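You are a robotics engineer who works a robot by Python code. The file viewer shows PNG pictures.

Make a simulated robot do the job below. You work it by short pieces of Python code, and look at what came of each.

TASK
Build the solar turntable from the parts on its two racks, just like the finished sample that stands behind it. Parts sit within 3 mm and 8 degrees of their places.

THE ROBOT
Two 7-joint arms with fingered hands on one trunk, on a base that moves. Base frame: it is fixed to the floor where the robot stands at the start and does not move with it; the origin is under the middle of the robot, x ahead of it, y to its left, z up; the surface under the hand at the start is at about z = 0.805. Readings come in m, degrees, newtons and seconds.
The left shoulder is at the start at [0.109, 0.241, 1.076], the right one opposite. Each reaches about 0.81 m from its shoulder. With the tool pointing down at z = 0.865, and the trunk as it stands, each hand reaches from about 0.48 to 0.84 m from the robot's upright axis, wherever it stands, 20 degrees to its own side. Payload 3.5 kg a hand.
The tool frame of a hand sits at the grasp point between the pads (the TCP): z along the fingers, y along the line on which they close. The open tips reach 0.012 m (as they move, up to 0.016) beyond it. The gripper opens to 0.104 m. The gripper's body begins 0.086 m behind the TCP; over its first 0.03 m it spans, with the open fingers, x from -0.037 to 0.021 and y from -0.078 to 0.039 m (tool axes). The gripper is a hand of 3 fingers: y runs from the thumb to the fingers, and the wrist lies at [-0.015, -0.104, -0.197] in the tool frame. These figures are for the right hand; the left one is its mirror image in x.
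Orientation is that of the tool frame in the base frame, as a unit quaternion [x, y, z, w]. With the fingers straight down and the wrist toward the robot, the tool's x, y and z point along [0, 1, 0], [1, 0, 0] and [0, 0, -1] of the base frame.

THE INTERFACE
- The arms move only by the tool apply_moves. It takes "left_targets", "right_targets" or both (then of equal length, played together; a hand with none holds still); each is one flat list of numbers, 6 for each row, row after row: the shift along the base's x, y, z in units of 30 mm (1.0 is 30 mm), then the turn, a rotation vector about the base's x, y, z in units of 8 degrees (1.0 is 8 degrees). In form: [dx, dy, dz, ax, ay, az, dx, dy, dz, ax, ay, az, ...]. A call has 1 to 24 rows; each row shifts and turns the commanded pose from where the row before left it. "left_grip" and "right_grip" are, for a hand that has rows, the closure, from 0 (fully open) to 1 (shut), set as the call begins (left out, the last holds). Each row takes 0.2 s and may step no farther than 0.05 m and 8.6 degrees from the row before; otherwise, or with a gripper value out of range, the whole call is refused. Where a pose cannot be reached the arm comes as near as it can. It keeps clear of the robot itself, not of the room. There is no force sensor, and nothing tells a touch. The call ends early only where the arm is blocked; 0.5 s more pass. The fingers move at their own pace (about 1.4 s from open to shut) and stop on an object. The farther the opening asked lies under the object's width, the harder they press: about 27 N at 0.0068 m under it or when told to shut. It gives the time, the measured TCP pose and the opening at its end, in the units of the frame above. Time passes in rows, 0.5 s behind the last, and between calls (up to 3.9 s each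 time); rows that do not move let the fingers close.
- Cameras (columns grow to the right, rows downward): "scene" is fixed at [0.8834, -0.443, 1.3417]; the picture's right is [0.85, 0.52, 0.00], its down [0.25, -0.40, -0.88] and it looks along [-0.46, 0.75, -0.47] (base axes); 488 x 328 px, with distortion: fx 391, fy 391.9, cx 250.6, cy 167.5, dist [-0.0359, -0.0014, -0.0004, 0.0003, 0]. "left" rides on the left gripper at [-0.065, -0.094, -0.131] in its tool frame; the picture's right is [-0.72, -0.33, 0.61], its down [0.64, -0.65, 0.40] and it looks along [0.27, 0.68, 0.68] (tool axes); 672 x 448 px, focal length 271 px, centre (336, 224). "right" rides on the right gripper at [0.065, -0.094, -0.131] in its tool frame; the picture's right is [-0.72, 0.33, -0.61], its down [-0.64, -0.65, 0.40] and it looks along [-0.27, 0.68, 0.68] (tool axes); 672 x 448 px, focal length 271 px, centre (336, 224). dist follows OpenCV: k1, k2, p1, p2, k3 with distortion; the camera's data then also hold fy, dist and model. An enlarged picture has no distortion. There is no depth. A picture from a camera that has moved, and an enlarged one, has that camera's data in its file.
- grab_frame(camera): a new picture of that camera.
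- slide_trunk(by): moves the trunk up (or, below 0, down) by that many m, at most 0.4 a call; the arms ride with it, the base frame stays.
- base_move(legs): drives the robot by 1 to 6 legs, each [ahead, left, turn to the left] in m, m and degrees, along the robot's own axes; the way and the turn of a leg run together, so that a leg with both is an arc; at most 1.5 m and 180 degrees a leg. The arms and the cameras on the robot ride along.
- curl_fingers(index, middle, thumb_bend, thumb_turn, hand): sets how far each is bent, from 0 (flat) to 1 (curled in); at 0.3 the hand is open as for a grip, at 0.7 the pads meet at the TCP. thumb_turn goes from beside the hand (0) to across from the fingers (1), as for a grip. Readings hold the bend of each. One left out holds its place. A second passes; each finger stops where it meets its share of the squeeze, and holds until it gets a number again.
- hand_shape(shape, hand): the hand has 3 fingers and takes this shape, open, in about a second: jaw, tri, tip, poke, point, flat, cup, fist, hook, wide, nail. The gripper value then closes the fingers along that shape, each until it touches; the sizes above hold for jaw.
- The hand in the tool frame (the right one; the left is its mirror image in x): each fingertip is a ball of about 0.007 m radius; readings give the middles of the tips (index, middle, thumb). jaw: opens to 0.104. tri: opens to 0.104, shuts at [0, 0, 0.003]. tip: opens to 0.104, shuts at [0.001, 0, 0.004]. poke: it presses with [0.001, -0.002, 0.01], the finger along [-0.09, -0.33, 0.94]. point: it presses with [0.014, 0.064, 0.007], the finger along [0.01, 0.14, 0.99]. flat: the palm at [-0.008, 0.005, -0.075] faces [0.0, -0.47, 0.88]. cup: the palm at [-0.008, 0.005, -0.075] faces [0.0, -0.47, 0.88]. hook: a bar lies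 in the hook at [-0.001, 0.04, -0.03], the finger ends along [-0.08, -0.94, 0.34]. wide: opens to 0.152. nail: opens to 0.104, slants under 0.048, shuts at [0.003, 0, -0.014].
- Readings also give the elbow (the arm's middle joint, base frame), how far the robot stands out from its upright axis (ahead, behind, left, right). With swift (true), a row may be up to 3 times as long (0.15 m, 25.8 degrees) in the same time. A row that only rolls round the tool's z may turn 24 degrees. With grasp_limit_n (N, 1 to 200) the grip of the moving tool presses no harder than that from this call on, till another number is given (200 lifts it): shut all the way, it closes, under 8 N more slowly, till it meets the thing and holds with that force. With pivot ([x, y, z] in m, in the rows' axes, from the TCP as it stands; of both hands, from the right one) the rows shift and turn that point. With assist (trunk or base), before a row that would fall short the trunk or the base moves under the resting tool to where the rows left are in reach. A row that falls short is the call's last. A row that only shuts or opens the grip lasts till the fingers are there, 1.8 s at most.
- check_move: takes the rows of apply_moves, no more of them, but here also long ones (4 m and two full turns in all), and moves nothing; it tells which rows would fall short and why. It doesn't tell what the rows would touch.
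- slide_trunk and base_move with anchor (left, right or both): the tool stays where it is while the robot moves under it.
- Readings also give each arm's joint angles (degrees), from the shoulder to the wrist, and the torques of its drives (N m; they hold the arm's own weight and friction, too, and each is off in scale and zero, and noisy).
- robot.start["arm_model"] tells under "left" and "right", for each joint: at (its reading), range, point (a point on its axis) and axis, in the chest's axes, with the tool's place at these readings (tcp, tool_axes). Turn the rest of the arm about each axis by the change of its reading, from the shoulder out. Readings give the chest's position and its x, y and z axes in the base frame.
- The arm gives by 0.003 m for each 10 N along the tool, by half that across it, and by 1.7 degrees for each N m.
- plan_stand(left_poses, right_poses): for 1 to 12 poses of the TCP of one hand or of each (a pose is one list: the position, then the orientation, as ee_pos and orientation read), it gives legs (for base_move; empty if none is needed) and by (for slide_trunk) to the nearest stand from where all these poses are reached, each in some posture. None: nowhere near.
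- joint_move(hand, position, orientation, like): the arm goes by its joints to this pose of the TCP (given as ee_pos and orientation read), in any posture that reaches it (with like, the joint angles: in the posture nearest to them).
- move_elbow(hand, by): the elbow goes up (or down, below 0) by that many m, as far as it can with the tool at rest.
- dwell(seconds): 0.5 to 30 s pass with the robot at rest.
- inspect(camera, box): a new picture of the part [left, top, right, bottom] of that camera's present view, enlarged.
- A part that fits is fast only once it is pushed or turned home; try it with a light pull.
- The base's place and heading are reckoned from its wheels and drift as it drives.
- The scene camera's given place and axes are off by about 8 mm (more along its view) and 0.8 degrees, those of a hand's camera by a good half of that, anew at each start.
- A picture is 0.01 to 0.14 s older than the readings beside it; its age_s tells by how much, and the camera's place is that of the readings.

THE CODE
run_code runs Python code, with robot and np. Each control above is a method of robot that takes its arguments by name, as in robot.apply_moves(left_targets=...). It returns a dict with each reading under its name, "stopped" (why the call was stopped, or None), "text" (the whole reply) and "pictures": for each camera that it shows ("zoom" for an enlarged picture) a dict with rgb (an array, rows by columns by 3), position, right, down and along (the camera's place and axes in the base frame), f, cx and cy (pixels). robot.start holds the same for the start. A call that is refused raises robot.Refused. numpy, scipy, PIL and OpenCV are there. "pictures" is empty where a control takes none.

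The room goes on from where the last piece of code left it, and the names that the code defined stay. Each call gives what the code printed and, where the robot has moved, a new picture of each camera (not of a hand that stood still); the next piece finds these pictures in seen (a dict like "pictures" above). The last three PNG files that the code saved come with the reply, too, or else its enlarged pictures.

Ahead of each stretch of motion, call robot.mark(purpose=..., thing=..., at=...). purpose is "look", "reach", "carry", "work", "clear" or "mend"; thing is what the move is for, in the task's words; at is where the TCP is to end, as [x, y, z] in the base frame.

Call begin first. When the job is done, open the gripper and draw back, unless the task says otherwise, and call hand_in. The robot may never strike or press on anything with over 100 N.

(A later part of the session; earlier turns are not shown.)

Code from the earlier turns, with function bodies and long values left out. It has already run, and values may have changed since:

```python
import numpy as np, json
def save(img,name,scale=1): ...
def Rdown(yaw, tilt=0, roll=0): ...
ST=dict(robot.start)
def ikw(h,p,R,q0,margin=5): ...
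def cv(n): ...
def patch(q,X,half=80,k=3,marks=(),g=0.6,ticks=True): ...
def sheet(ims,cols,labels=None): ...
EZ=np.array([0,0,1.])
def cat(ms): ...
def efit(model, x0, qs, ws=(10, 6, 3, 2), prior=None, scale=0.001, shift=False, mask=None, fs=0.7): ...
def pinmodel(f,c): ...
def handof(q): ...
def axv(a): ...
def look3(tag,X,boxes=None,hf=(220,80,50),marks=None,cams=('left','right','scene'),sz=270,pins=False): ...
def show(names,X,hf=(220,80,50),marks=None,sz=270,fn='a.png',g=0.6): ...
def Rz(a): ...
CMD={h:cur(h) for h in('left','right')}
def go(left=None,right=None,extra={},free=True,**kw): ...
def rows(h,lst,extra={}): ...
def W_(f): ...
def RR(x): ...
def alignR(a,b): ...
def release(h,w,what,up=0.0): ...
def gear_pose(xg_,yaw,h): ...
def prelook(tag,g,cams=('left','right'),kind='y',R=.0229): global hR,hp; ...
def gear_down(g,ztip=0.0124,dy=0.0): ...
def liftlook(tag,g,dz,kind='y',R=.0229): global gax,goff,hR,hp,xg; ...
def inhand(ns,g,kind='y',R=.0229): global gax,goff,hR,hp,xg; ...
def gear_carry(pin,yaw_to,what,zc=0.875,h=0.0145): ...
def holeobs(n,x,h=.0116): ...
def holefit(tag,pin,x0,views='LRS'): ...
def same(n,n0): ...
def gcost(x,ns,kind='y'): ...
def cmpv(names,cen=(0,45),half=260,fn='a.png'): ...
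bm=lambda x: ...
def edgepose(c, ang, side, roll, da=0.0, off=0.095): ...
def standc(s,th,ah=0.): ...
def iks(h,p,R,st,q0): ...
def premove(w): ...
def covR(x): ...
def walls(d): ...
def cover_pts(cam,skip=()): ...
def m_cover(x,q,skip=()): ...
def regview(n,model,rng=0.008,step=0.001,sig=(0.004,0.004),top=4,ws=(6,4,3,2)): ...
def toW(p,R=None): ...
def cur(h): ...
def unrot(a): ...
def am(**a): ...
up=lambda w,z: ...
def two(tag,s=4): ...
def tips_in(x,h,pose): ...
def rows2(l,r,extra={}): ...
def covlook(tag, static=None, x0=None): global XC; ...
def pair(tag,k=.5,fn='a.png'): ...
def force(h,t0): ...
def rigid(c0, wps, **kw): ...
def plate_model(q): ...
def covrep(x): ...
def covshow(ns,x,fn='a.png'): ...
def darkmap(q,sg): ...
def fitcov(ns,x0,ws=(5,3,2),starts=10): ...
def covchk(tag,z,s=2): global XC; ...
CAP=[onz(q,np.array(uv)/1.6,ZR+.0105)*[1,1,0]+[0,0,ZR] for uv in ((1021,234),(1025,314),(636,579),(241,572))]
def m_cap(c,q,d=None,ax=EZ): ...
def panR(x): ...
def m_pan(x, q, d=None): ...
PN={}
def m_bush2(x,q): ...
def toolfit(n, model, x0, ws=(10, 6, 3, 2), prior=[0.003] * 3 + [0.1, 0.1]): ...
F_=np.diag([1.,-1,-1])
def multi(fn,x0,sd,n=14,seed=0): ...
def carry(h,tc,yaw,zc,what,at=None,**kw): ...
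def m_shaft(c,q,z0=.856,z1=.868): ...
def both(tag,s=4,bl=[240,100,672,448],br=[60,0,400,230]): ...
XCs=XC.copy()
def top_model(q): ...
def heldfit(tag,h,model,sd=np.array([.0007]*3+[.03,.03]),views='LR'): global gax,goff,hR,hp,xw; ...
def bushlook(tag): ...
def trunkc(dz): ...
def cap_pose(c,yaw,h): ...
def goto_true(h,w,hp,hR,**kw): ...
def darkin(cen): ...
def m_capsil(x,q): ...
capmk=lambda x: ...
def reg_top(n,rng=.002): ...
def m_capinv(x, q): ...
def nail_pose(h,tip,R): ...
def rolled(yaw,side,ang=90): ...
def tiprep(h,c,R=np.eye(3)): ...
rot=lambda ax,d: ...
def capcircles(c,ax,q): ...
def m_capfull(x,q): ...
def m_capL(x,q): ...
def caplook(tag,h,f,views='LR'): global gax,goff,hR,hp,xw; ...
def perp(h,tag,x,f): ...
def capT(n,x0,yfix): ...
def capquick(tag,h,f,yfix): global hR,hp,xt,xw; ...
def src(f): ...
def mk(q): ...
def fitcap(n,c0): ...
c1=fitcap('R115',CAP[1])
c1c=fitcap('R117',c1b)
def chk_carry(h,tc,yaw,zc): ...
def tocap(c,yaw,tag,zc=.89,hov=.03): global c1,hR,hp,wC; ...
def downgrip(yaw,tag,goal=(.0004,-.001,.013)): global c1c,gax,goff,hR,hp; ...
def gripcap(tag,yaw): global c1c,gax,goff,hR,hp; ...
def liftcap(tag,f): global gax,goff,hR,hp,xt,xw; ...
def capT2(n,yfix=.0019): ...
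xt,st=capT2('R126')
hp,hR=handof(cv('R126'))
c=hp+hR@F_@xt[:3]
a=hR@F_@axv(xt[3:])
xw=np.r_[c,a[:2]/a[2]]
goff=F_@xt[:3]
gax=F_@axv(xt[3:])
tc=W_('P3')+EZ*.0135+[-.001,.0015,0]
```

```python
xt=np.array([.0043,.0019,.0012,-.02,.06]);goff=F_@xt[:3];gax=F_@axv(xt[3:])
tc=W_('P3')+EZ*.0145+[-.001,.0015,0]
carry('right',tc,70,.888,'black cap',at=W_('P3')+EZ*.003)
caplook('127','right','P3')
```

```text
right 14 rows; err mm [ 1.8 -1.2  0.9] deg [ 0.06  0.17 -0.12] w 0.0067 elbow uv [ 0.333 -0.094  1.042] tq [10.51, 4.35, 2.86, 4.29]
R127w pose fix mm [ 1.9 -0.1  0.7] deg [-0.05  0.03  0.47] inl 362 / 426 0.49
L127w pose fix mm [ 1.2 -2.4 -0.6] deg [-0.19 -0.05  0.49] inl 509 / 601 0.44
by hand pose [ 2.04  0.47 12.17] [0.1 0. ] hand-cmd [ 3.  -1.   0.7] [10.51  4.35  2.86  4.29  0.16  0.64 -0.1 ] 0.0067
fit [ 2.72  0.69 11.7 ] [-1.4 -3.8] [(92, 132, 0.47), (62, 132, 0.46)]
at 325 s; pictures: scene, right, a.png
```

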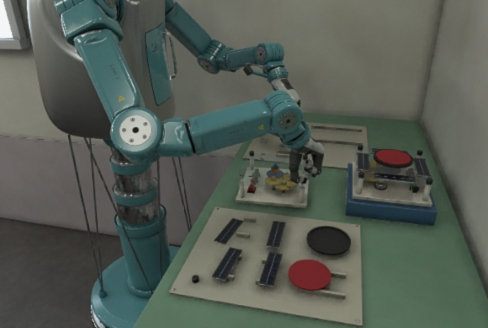

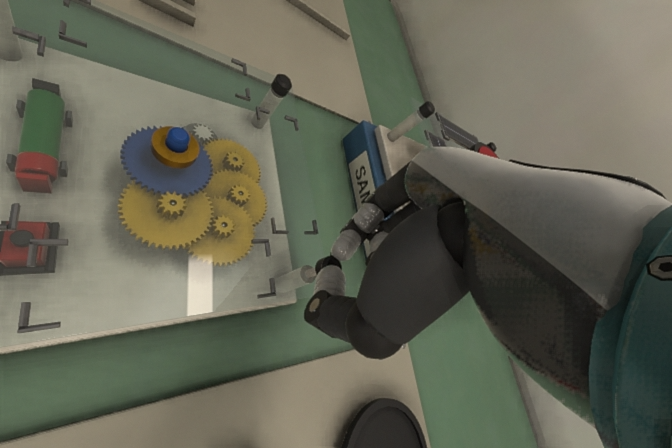

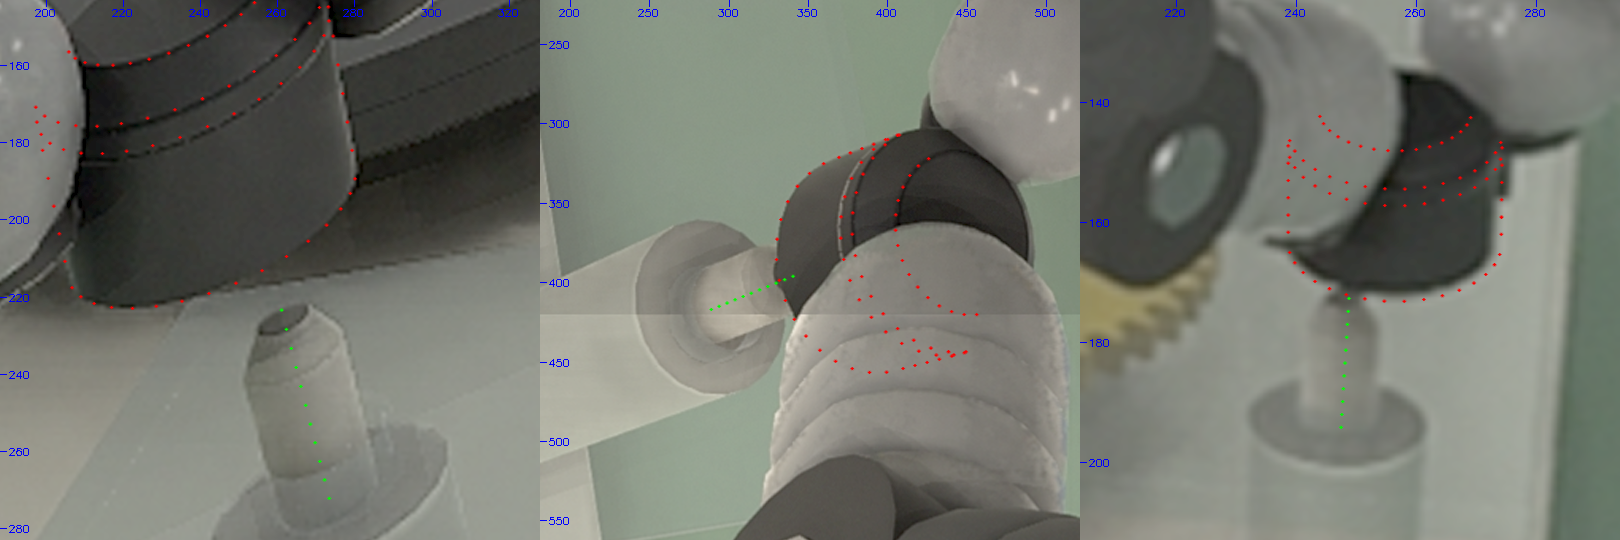

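```python
def trim(h,tgt,k=.75,over=1.0):
    p0,R0=CMD[h];a=axv(xw[3:5]*k);Q=alignR(a,EZ);c=xw[:3]
    d=(tgt-c)*[over,over,1]
    p1=p0+d+(Q-np.eye(3))@(hp-c)
    return go(**{h:[(p1,Q@R0)]},acc=.005,vend=.002,free=False)
goff=hR.T@(xw[:3]-hp);gax=hR.T@axv(xw[3:5]*.75)
trim('right',W_('P3')+EZ*(.003+.0088),over=1.05)
caplook('128','right','P3')
```

```text
right 4 rows; err mm [ 1.9 -1.6 -0.1] deg [ 0.21  0.28 -0.19] w 0.0067 elbow uv [ 0.337 -0.093  1.046] tq [10.77, 4.66, 3.06, 4.49]
R128w pose fix mm [3.4 0.8 1.5] deg [-0.14  0.07  0.51] inl 362 / 441 0.49
L128w pose fix mm [ 1.2 -2.3 -0.7] deg [-0.2  -0.04  0.49] inl 499 / 602 0.44
by hand pose [-0.07 -0.26  8.12] [ 0.1 -0.1] hand-cmd [ 3.1 -1.2 -0. ] [10.77  4.66  3.06  4.49  0.11  0.52 -0.05] 0.0067
fit [-0.02 -0.25  7.99] [-0.4 -0.7] [(100, 132, 0.56), (65, 132, 0.49)]
at 326 s; pictures: scene, right, a.png
```

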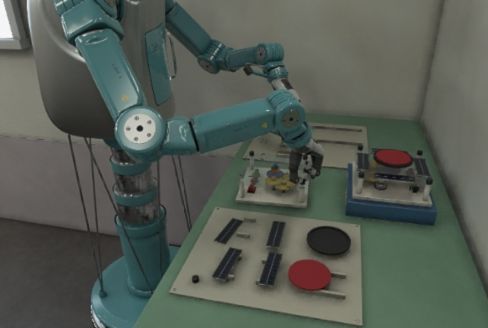

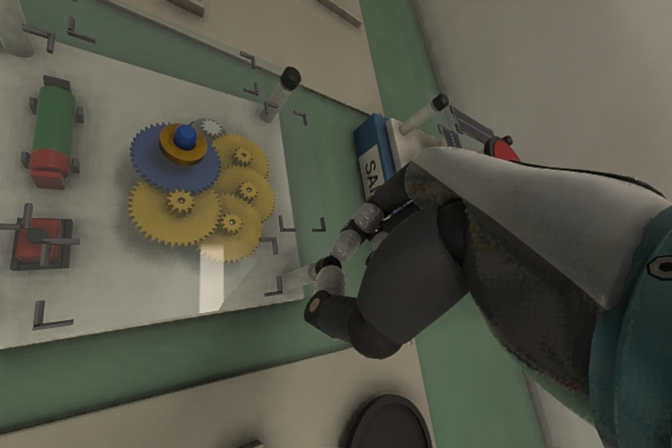

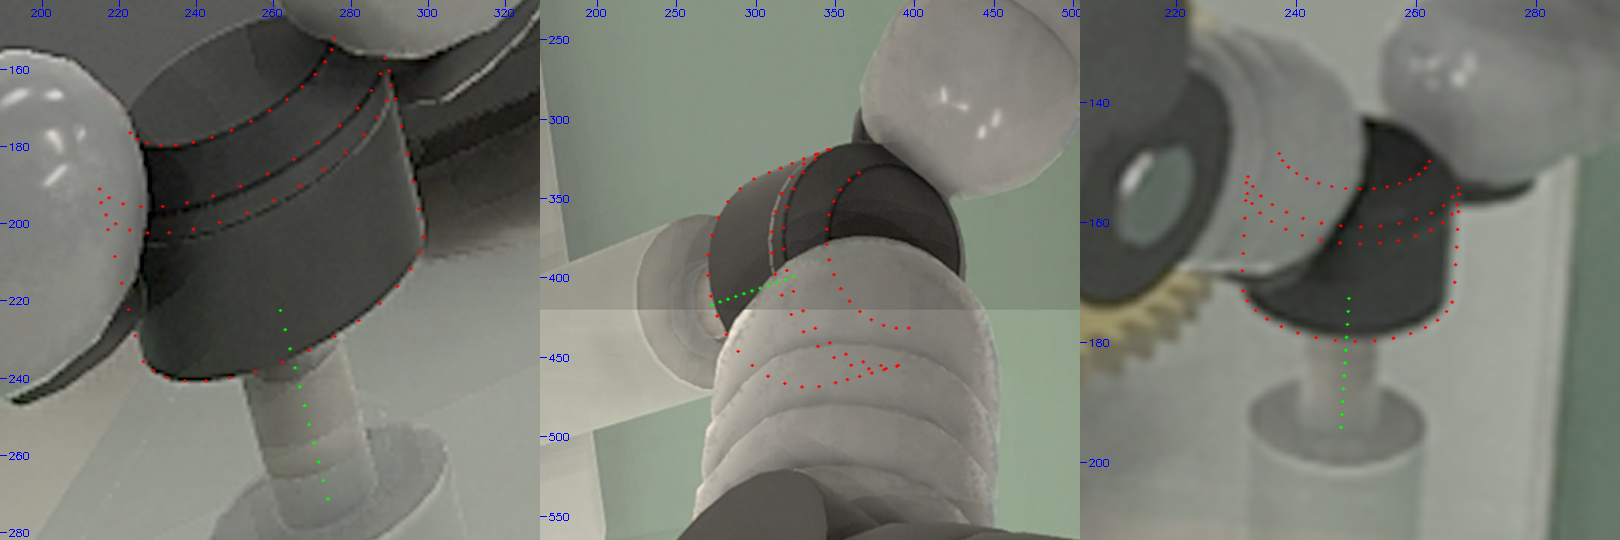

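```python
def seatcap(tag,f,d=(0,0)):
    z0=(hp-CMD['right'][0])[2];hgt=xw[2]-W_(f)[2]-.003
    rows('right',[(d[0],d[1],-hgt/4)]+[(0,0,-hgt/4)]*3)
    caplook(tag+'a','right',f)
    e=xw[:3]-W_(f)-EZ*.003
    if e[2]>.003 or np.abs(e[:2]).max()>.001: print('not entered');return
    robot.mark(purpose='work',thing='black cap',at=list(map(float,cur('right')[0]-[0,0,.001])))
    rows('right',[(0,0,-.002),(0,0,-.002),(0,0,-.002),(0,0,-.0012)])
    caplook(tag,'right',f);print('overtravel',(hp-CMD['right'][0])[2]-z0)
seatcap('129','P3',(0,.0001))
```

```text
R129aw pose fix mm [2.6 1.1 1.6] deg [-0.13  0.08  0.47] inl 330 / 405 0.48
L129aw pose fix mm [ 1.4 -2.3 -0.8] deg [-0.2  -0.02  0.5 ] inl 488 / 593 0.43
by hand pose [-0.51 -0.04  1.94] [ 0.2 -0. ] hand-cmd [ 2.7 -1.1  1.8] [ 9.4   3.63  2.27  2.82  0.1   0.52 -0.12] 0.0069
fit [-0.33 -0.03  1.72] [-0.9 -0.3] [(92, 132, 0.43), (64, 132, 0.53)]
R129w pose fix mm [ 1.6 -0.8  0.6] deg [-0.04  0.09  0.5 ] inl 317 / 400 0.48
L129w pose fix mm [ 1.2 -2.4 -0.6] deg [-0.2  -0.04  0.49] inl 488 / 594 0.43
by hand pose [ 0.05  0.04 -0.57] [-0.2 -0.4] hand-cmd [ 3.2 -1.   6.5] [ 6.22  2.31 -0.09  0.22 -0.11  0.2  -0.07] 0.0081
fit [0.05 0.22 0.32] [-1.  -1.1] [(93, 132, 0.47), (59, 132, 0.49)]
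overtravel 0.006518815746391127
at 328 s; pictures: scene, right, a.png
```

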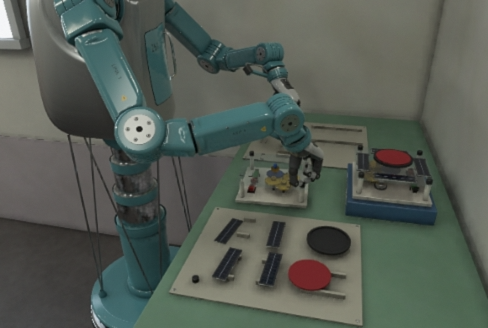

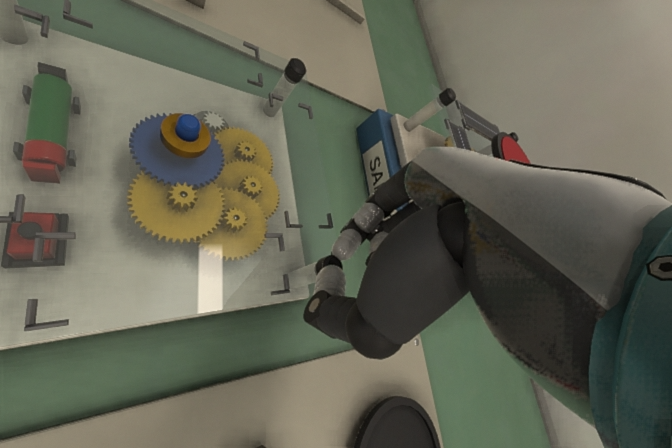

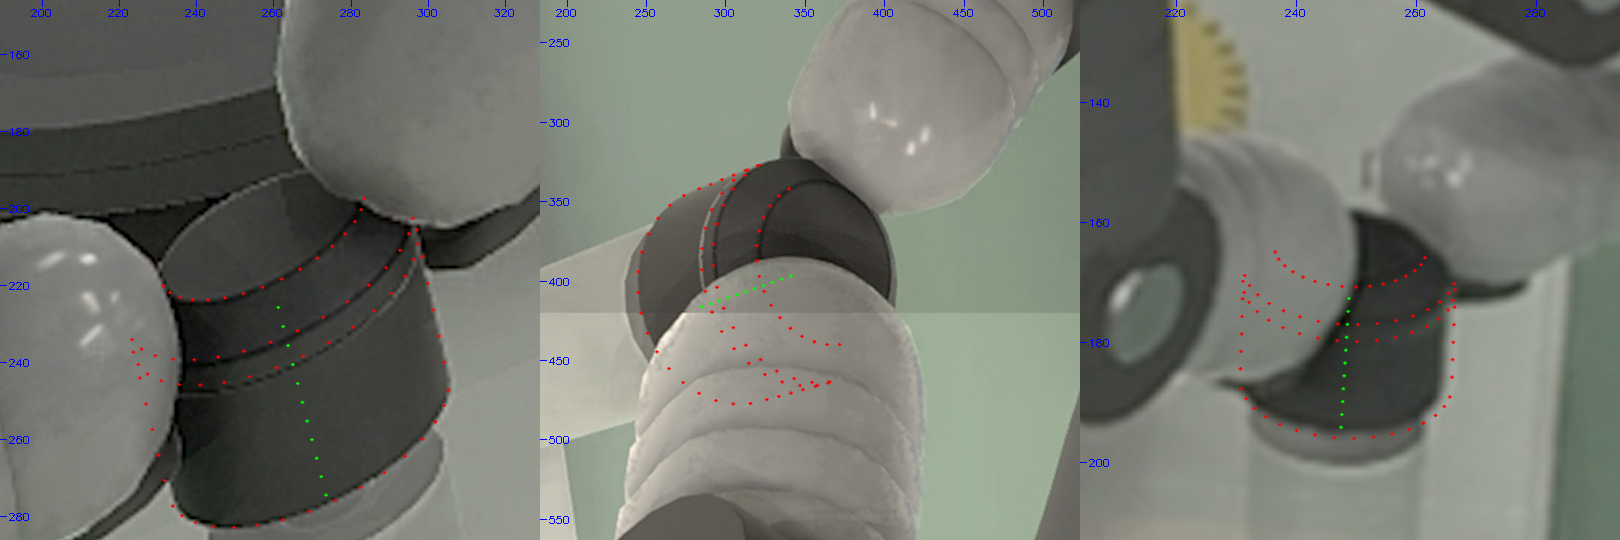

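```python
def pulltest(tag,f):
    rows('right',[(0,0,.003),(0,0,.003),(0,0,.0027)])
    caplook(tag,'right',f);return (xw[2]-W_(f)[2]-.003)<.0007
ok=pulltest('130','P3');print(ok)
if ok:
    release('right',0.024,'black cap',up=-.0015)
    tocap(CAP[3],88,'131',zc=.89)
```

```text
R130w pose fix mm [2.4 1.  1.5] deg [-0.1   0.07  0.45] inl 329 / 399 0.5
L130w pose fix mm [ 1.3 -2.3 -0.7] deg [-0.2  -0.03  0.49] inl 478 / 591 0.43
by hand pose [-0.05  0.34  0.14] [ 0.1 -0. ] hand-cmd [ 3.1 -0.7 -1.5] [10.79  3.28  2.23  4.53  0.63  0.52 -0.01] 0.0069
fit [0.06 0.23 0.34] [-1.5 -0.9] [(91, 132, 0.41), (62, 132, 0.51)]
True
14 every row is in reach
right 14 rows; err mm [ 1.5 -2.3  0.2] deg [-0.25  0.33 -0.48] w 0.0244 elbow uv [ 0.177 -0.215  1.099] tq [3.96, 9.45, 3.63, 2.15]
cap fit [ 0.42 -1.  ] [(86, 132, 0.54)]
tips [[18.6, -4.0, 43.0], [-21.5, -2.6, 44.4]] hand-cmd [ 3.5 -3.2 -0.6] 0.0244 [[0.0019, 0.0195, -0.0138], [0.0029, -0.0206, -0.0152]] [ 3.96  9.45  3.63  2.15  0.44  0.28 -0.05]
at 333 s; pictures: scene, right, a.png
```

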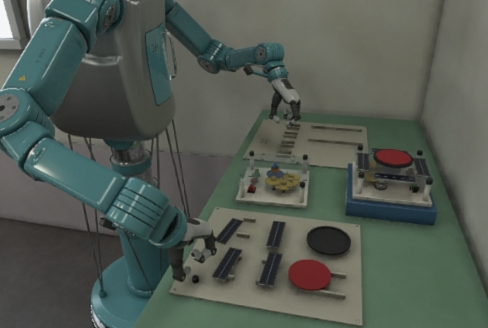

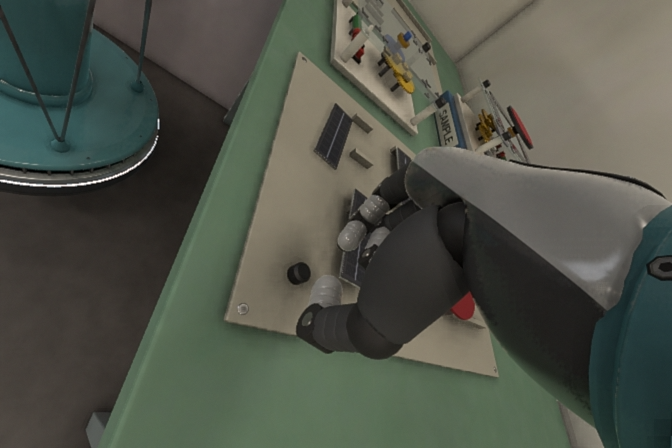

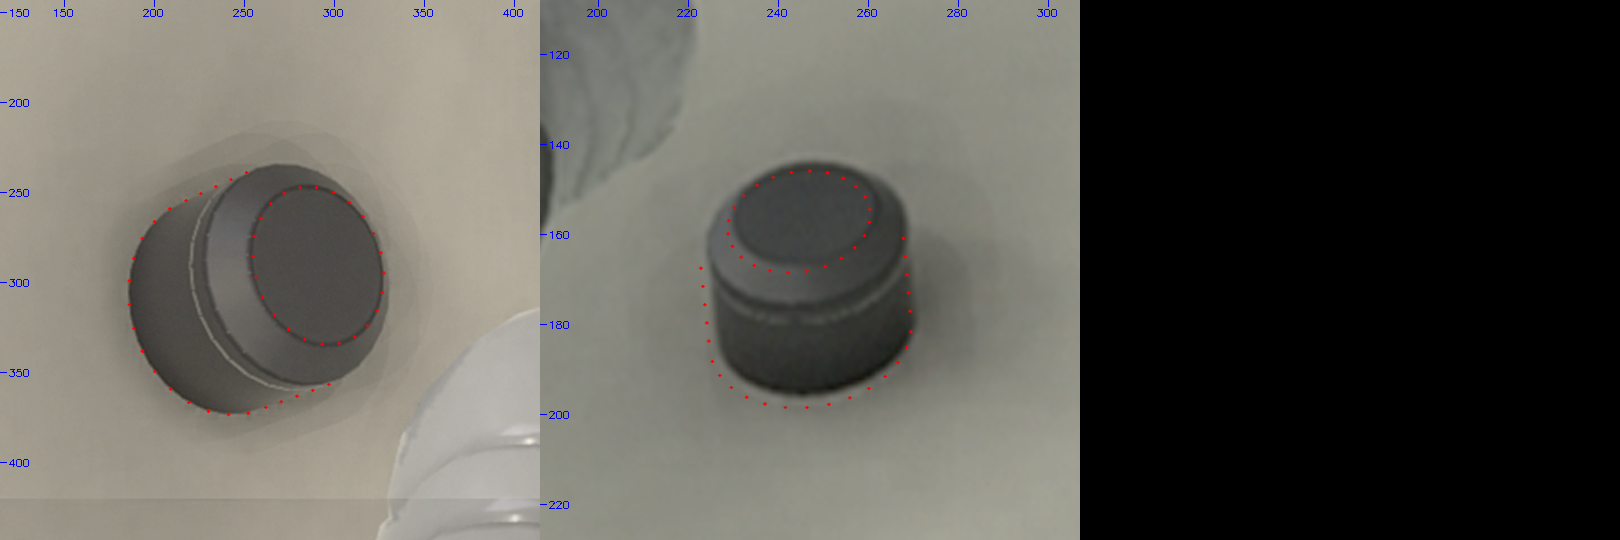

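```python
downgrip(88,'132',goal=(.0006,-.001,.0132))
```

```text
[-0.0022  0.0021 -0.0305]
right 4 rows; err mm [ 1.2 -2.1 -1. ] deg [-0.36  0.34 -0.48] w 0.0244 elbow uv [ 0.182 -0.205  1.089] tq [4.45, 9.23, 3.3, 1.8]
cap fit [-0.59 -0.38] [(73, 132, 0.65)]
tips [[21.3, -0.4, 12.7], [-18.8, 1.0, 14.1]] hand-cmd [ 1.6 -2.9 -0.4] 0.0244 [[0.0019, 0.0195, -0.0138], [0.0029, -0.0206, -0.0152]] [ 4.45  9.23  3.3   1.8   0.54  0.17 -0.09]
cap fit [-0.13  0.98] [(54, 132, 0.58)]
tips [[12.4, 0.6, 12.5], [-12.1, 1.0, 14.0]] hand-cmd [ 1.3 -1.5  0.2] 0.0073 [[0.0027, 0.0102, -0.013], [0.0028, -0.0143, -0.0144]] [ 3.6   9.37  2.98  1.92  0.36  0.3  -0.08]
[ 0.0028 -0.0022 -0.0004] [-0.0658 -0.0028 -0.9978]
at 336 s; pictures: scene, right, a.png
```

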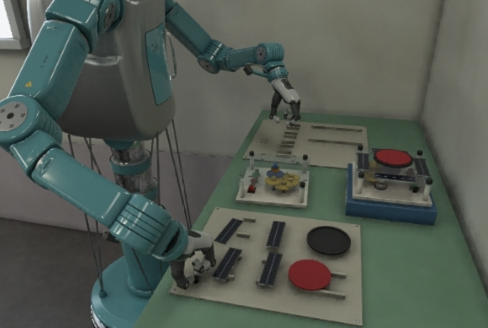

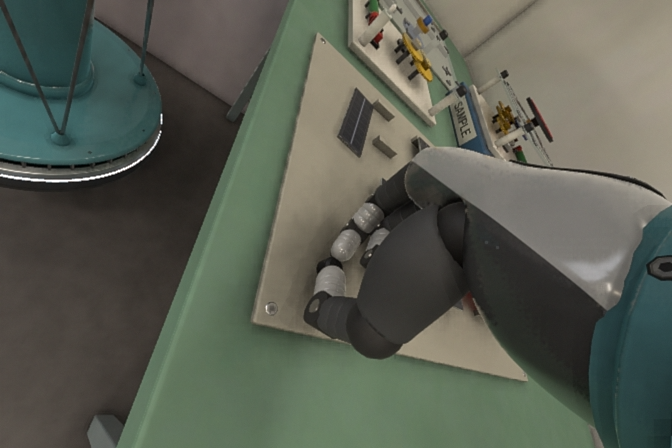

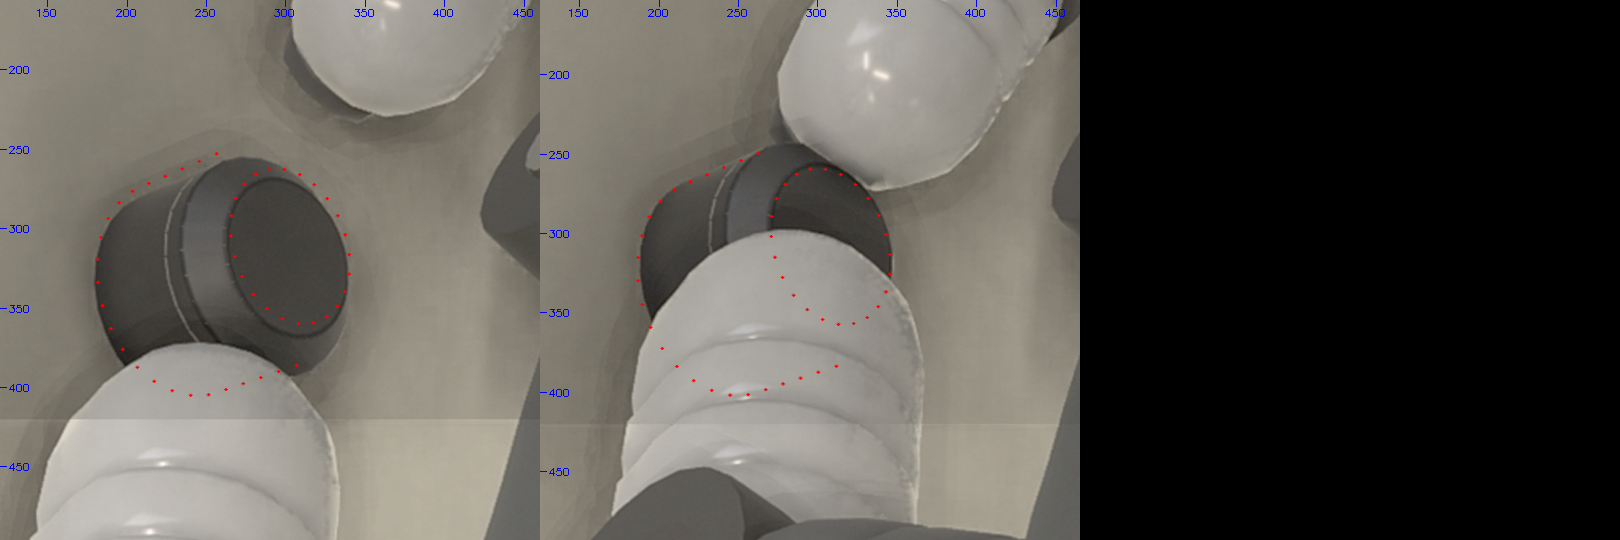

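```python
xt=np.array([.004,.0019,.0005,-.035,.0]);goff=F_@xt[:3];gax=F_@axv(xt[3:])
tc=W_('P4')+EZ*.0145+[-.002,.0015,0]
if chk_carry('right',tc,75,.888):
    carry('right',tc,75,.888,'black cap',at=W_('P4')+EZ*.003,acc=.008)
    caplook('133','right','P4')
```

```text
15 [75.  0. -2.] every row is in reach
right 16 rows; err mm [ 0.9 -0.6  0.3] deg [ 0.17  0.13 -0.23] w 0.0057 elbow uv [ 0.208 -0.169  1.049] tq [5.51, 5.16, 2.75, 4.52]
R133w pose fix mm [ 3.1 -2.6  1.4] deg [-0.02  0.07  0.39] inl 328 / 417 0.41
L133w pose fix mm [ 1.2 -2.4 -0.6] deg [-0.2  -0.02  0.49] inl 479 / 592 0.42
by hand pose [ 0.5  -0.61 11.77] [ 0.1 -0.1] hand-cmd [ 2.5 -2.1  0.3] [ 5.51  5.16  2.75  4.52  0.07  0.66 -0.07] 0.0057
fit [ 0.48  0.36 11.44] [ 0.7 -1.8] [(59, 132, 0.64), (33, 132, 0.55)]
at 340 s; pictures: scene, right, a.png
```

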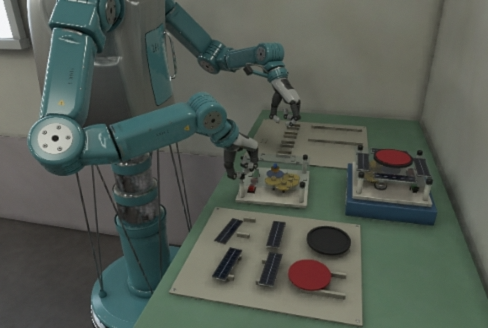

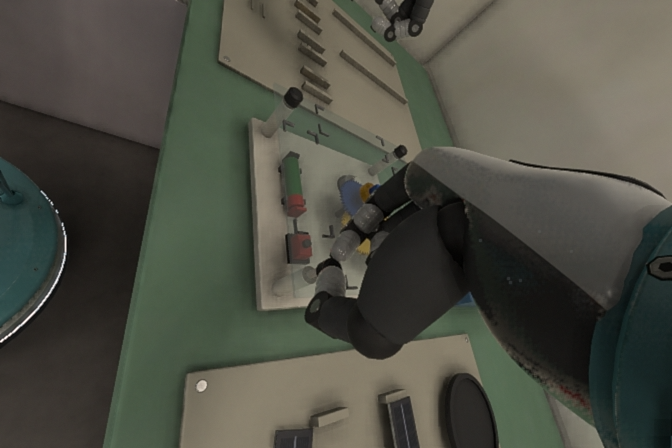

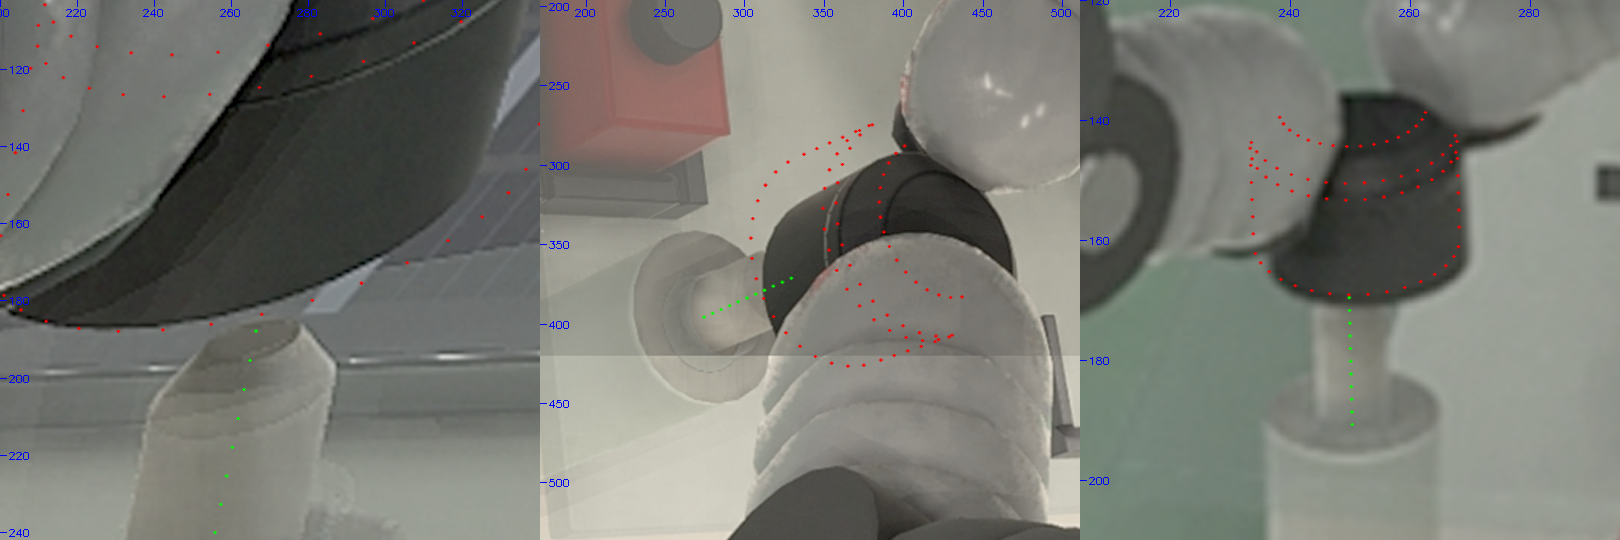

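```python
def recap(tag,h,f,views='LR',sd=.0012,n=24,x0=None):
    global xw
    a=hR@gax;x0=np.r_[hp+hR@goff,a[:2]/a[2]] if x0 is None else x0;Z=W_(f)+EZ*.003;X=Z+EZ*.009
    qs=[cv(c+tag) for c in views]
    xw,st=multi(lambda x:efit(lambda x,q:cat([m_capL(x,q),m_capsil(x,q)]),x,qs,ws=(10,6,4,3,2),prior=[.002]*3+[.05,.05],scale=[1e-3]*3+[.02,.02]),x0,np.array([sd]*3+[.02,.02]),n)
    print('fit',((xw[:3]-Z)*1000).round(2),np.degrees(xw[3:]).round(1),st,'in hand',(hR.T@(xw[:3]-hp)*1000).round(1))
    show([c+tag for c in 'LRS'],xw[:3]+EZ*.002,hf=[110,150,45],marks=lambda q:[(m_capL(xw,q)[0],(255,0,0)),(np.array([W_(f)+EZ*z for z in np.arange(0,.0105,.001)]),(0,255,0))])
recap('133','right','P4');print(ST['right_fingertips'])
```

```text
fit [ 2.54 -0.6  10.98] [-3.8 -0.8] [(86, 132, 0.51), (38, 132, 0.6)] in hand [ 2.1 -1.4  0.3]
[[0.0025, 0.0092, -0.0128], [-0.0081, -0.0023, -0.0583], [0.0023, -0.0132, -0.015]]
at 340 s; pictures: a.png
```

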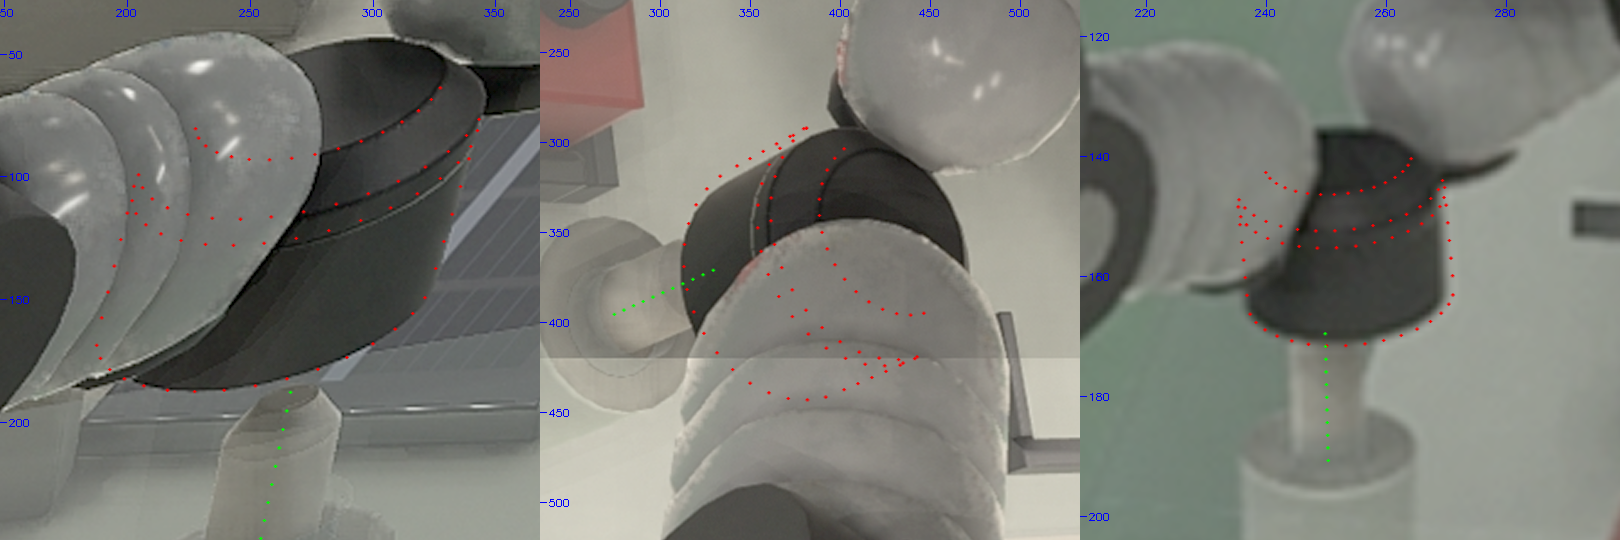

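```python
def locreg(n,f):
    q=cv(n);md=lambda x,q:pinmodel(f,W_(f))(None,q)
    x,st=efit(md,[0.,0.],[q],ws=(5,3,2),shift=True,scale=1.,prior=[5,5]);print(n,x.round(1),st)
    return dict(q,cx=q['cx']+x[0],cy=q['cy']+x[1])
def recap3(tag,h,f,views='LRS',sd=.001,n=24,x0=None):
    global xw
    Z=W_(f)+EZ*.003;qs=[locreg(c+tag,f) for c in views];x0=xw if x0 is None else x0
    xw,st=multi(lambda x:efit(lambda x,q:cat([m_capL(x,q),m_capsil(x,q)]),x,qs,ws=(8,5,3,2),prior=[.002]*3+[.05,.05],scale=[1e-3]*3+[.02,.02]),x0,np.array([sd]*3+[.03,.03]),n)
    print('fit',((xw[:3]-Z)*1000).round(2),np.degrees(xw[3:]).round(1),st,'in hand',(hR.T@(xw[:3]-hp)*1000).round(1))
    save(sheet([patch(q,xw[:3]-EZ*.001,h_,270/h_,[(m_capL(xw,q)[0],(255,0,0)),(pinmodel(f,W_(f))(None,q)[0],(0,255,0))]) for q,h_ in zip(qs,[130,160,48])],3),'a.png')
recap3('133','right','P4',x0=np.r_[W_('P4')+[.002,-.0013,.014],-.03,0])
```

```text
L133 [ 0.2 -1.3] [(33, 66, 0.54)]
R133 [ 2.  -0.7] [(53, 66, 0.53)]
S133 [-0.2 -2.4] [(56, 66, 0.36)]
fit [ 2.64 -1.24 10.4 ] [-3.  -0.5] [(71, 132, 0.54), (65, 132, 0.63), (84, 132, 0.5)] in hand [ 1.8 -2.   0.9]
at 340 s; pictures: a.png
```

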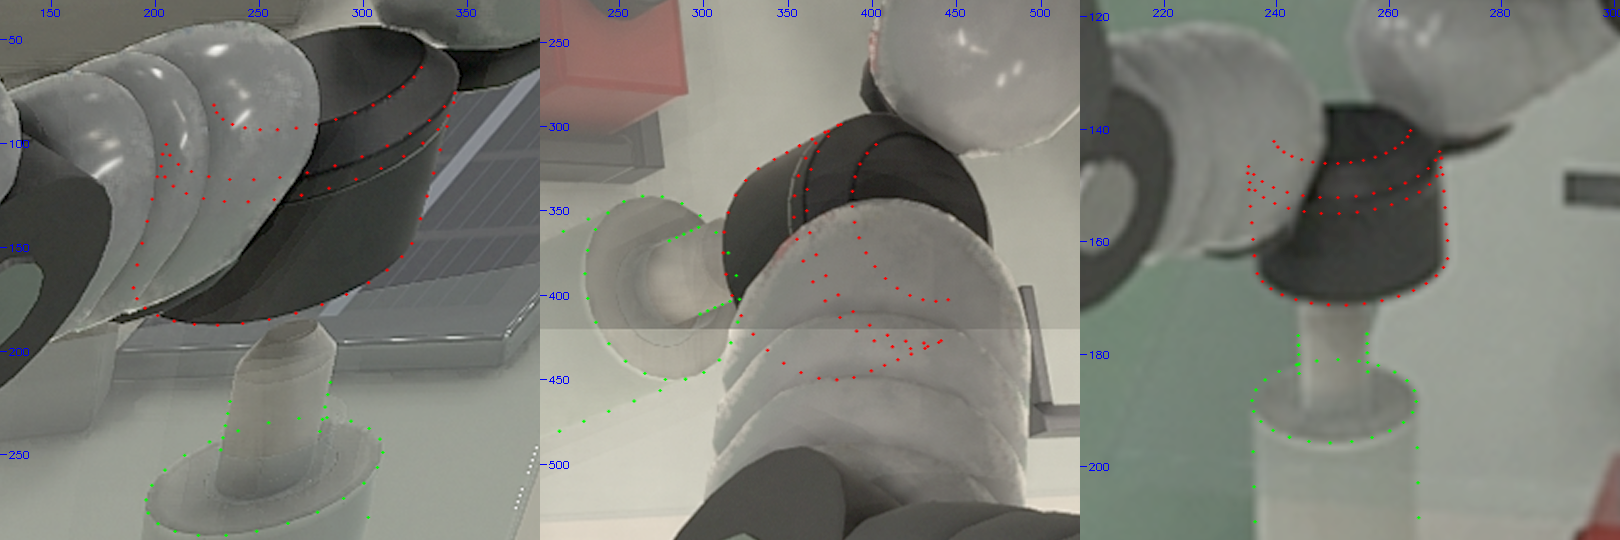

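```python
goff=hR.T@(xw[:3]-hp);gax=hR.T@axv(xw[3:5]*.7)
trim('right',W_('P4')+EZ*(.003+.0088),k=.7,over=1.03)
caplook('134','right','P4');recap3('134','right','P4',sd=.0005,n=10)
```

```text
right 3 rows; err mm [ 1.6 -1.  -0.7] deg [-0.09  0.22 -0.14] w 0.0057 elbow uv [ 0.217 -0.167  1.039] tq [6.55, 5.47, 2.87, 4.49]
R134w pose fix mm [ 3.  -1.5  1. ] deg [-0.   -0.01  0.46] inl 295 / 373 0.42
L134w pose fix mm [ 1.4 -2.3 -0.6] deg [-0.2  -0.02  0.49] inl 486 / 594 0.42
by hand pose [ 0.61 -0.22  8.36] [-0.   0.3] hand-cmd [ 3.2 -2.3 -0.2] [ 6.55  5.47  2.87  4.49  0.08  0.56 -0.04] 0.0057
fit [ 0.77 -0.11  8.51] [-1.8  0.2] [(88, 132, 0.58), (67, 132, 0.5)]
L134 [ 0.2 -1.3] [(34, 66, 0.56)]
R134 [ 1.6 -0.7] [(39, 66, 0.52)]
S134 [-0.2 -2.5] [(61, 66, 0.47)]
fit [ 0.66 -0.25  8.32] [-1.5  0.8] [(81, 132, 0.58), (71, 132, 0.49), (84, 132, 0.47)] in hand [ 1.8 -2.   1. ]
at 341 s; pictures: scene, a.png
```

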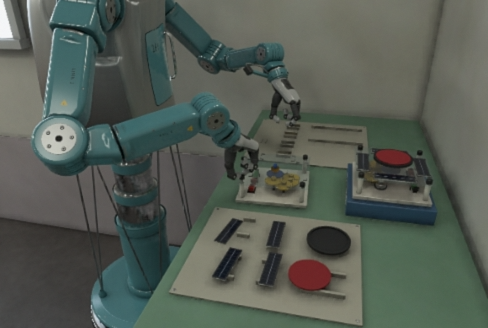

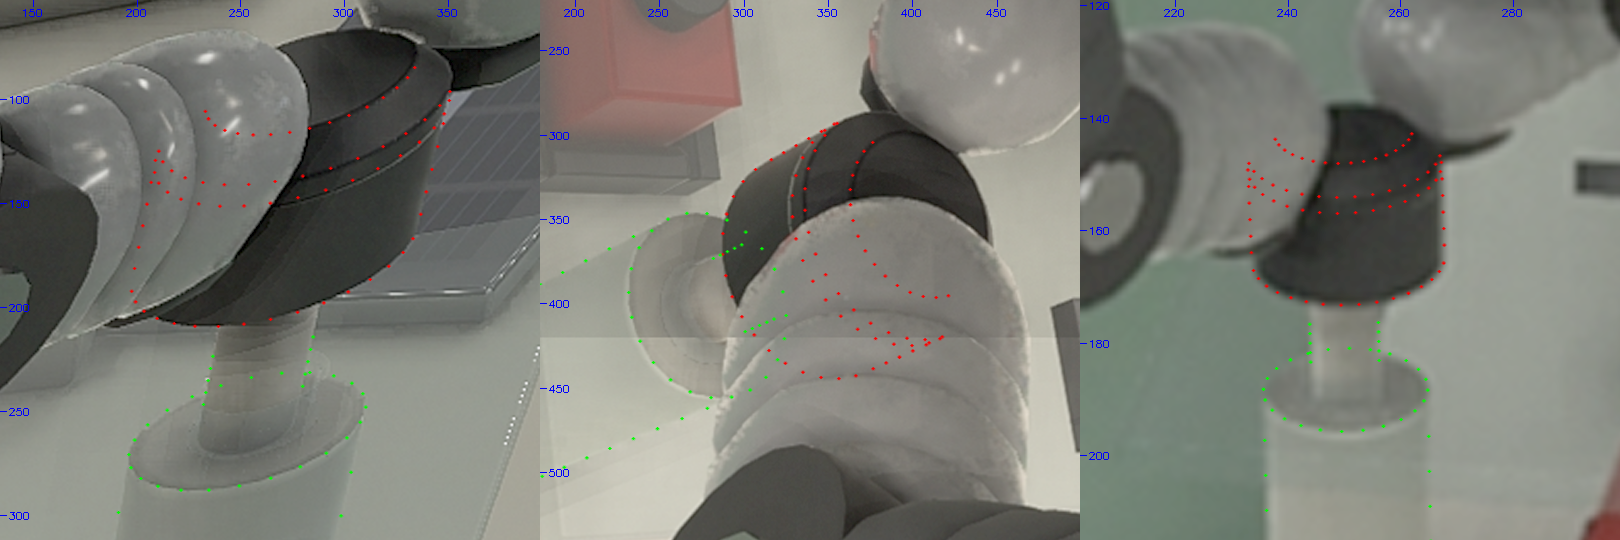

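```python
seatcap('135','P4',(-.0006,.0002))
```

```text
R135aw pose fix mm [ 2.4 -2.   0.9] deg [-0.    0.01  0.39] inl 262 / 368 0.44
L135aw pose fix mm [ 1.6 -2.2 -0.6] deg [-0.21 -0.    0.48] inl 436 / 567 0.41
by hand pose [-0.05  0.15  1.21] [-0.2  0.3] hand-cmd [ 3.1 -2.2  1. ] [ 5.83  4.94  2.02  3.38  0.13  0.38 -0.05] 0.0057
fit [-0.1   0.03  1.56] [-1.1  0.7] [(86, 132, 0.55), (71, 132, 0.53)]
R135w pose fix mm [ 2.1 -0.8  1.1] deg [-0.01  0.16  0.44] inl 272 / 362 0.41
L135w pose fix mm [ 1.5 -2.2 -0.7] deg [-0.21 -0.    0.49] inl 469 / 580 0.42
by hand pose [ 0.67 -0.13 -0.41] [-0.4  0.1] hand-cmd [ 3.8 -2.4  6.6] [ 2.83  4.07  0.14  0.01  0.25  0.26 -0.13] 0.0068
fit [ 0.17 -0.02  0.35] [-0.8  0.2] [(98, 132, 0.53), (61, 132, 0.5)]
overtravel 0.0067618709326331405
at 343 s; pictures: scene, right, a.png
```

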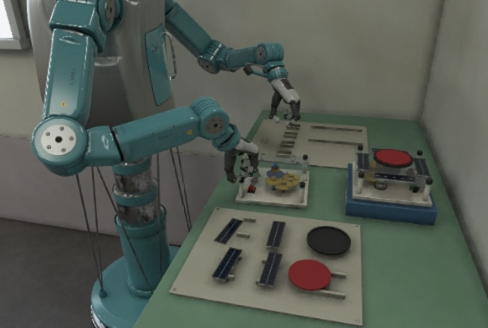

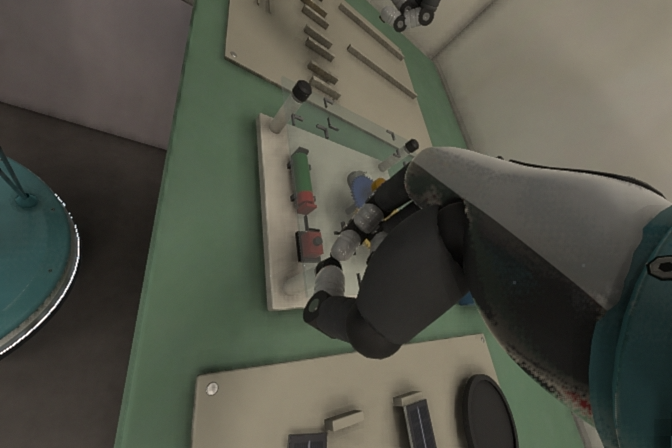

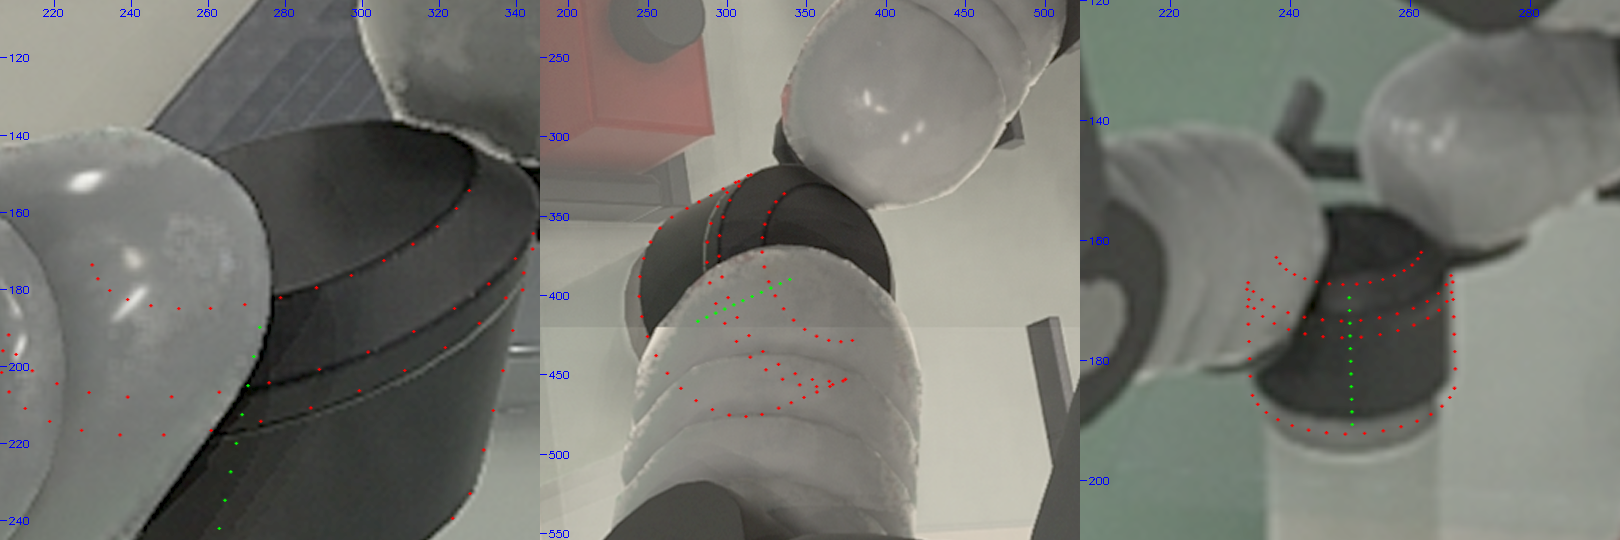

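```python
ok=pulltest('136','P4');print(ok)
def pocket(k):
    a,b,yaw={'near':(-.068,0,0),'far':(.068,0,0),'left':(0,.068,90),'right':(0,-.068,90)}[k]
    return XCs[:3]+covR(XCs)@[a,b,0],np.degrees(XCs[3])+yaw
q0=np.array(ST['right_joint angles'])
for k,x in PN.items():
    for ro in (0,-4):
        p,R=nail_pose('right',x[:3]+EZ*.0055,Rdown(np.degrees(x[3]),0,ro));q,e,el=ikw('right',p,R,q0);print(k,ro,np.round(q),np.round(e,4),el.round(2))
for k in('near','far','left','right'):
    c,y=pocket(k);p,R=nail_pose('right',c+EZ*.0085,Rdown(y,0,0));q,e,el=ikw('right',p,R,q0);print(k,c,round(y,1),np.round(q),np.round(e,4),el.round(2))
print([j['range'] for j in robot.start['arm_model']['right']['joints']] if 'joints' in robot.start['arm_model']['right'] else robot.start['arm_model']['right'])
```

```text
R136w pose fix mm [ 3.6 -2.  -0.1] deg [-0.01  0.12  0.71] inl 271 / 345 0.45
L136w pose fix mm [-0.2 -1.2  0.3] deg [-0.15  0.23  0.53] inl 438 / 558 0.47
by hand pose [ 0.52 -0.11  0.48] [0.  0.3] hand-cmd [ 3.7 -2.4 -1.3] [ 7.11  5.3   2.99  5.83  0.21  0.61 -0.01] 0.0055
fit [0.16 0.12 0.41] [-0.9 -0.9] [(92, 132, 0.48), (62, 132, 0.59)]
True
A 0 [-20.  19.  12. 118.   8. -62.  25.] 0.0 [ 0.12 -0.04  0.99]
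A -4 [-19.  19.  10. 119.   2. -64.  25.] 0.0 [ 0.12 -0.03  0.99]
B 0 [  1.  30.   4. 100.  22. -60.  15.] 0.0 [ 0.23 -0.03  1.  ]
B -4 [  1.  30.   3. 101.  17. -62.  15.] 0.0 [ 0.23 -0.03  1.  ]
C 0 [-21.  35.  22. 104.  33. -52.  12.] 0.0 [ 0.17 -0.1   1.03]
C -4 [-20.  35.  21. 106.  27. -54.  14.] 0.0002 [ 0.17 -0.1   1.03]
D 0 [ -1.  40.  11.  87.  38. -52.   4.] 0.0001 [ 0.25 -0.07  1.03]
D -4 [ -1.  39.  10.  89.  32. -53.   6.] 0.0001 [ 0.25 -0.07  1.03]
near [0.4038 0.3138 0.8553] 22.3 [ -5.  10. -19. 126. -11. -81.  29.] 0.0 [0.15 0.05 0.96]
far [0.5297 0.3654 0.8552] 22.3 [ 20.  11. -18.  99.  -1. -77.  27.] 0.0 [0.26 0.11 0.98]
left [0.441  0.4025 0.8553] 112.3 [ 35.  26. -37.  87.  67. -75. -53.] 0.0001 [0.35 0.08 1.03]
right [0.4925 0.2767 0.8553] 112.3 [ 29.  41. -27.  87.  80. -77. -68.] 0.0 [ 0.35 -0.01  1.05]
{'at': [121.11, 1.98, -59.86, 84.46, 64.51, -115.16, 71.2], 'range': [[-66.0, 170.0], [-23.0, 147.0], [-147.0, 147.0], [2.0, 144.0], [-164.0, 164.0], [-115.0, 115.0], [-172.0, 172.0]], 'point': [[0.02, -0.1735, 0.0], [0.02, -0.2405, 0.0], [0.0974, -0.2436, 0.0467], [0.2714, -0.2261, 0.1685], [0.2831, -0.1532, 0.226], [0.2547, 0.0091, 0.3193], [0.2977, 0.0091, 0.285]], 'axis': [[0.0, -1.0, 0.0], [0.5166, 0.0, -0.8562], [0.8557, -0.0346, 0.5163], [-0.4616, -0.5017, 0.7315], [-0.1501, 0.8569, 0.4931], [0.5905, -0.3223, 0.7399], [0.7815, -0.0004, -0.6239]], 'slides': [False, False, False, False, False, False, False], 'tcp': [0.4049, 0.0241, 0.1542], 'tool_axes': [[0.0003, 1.0, -0.0002], [0.9686, -0.0002, 0.2487], [0.2487, -0.0003, -0.9686]]}
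at 344 s; pictures: scene, a.png
```

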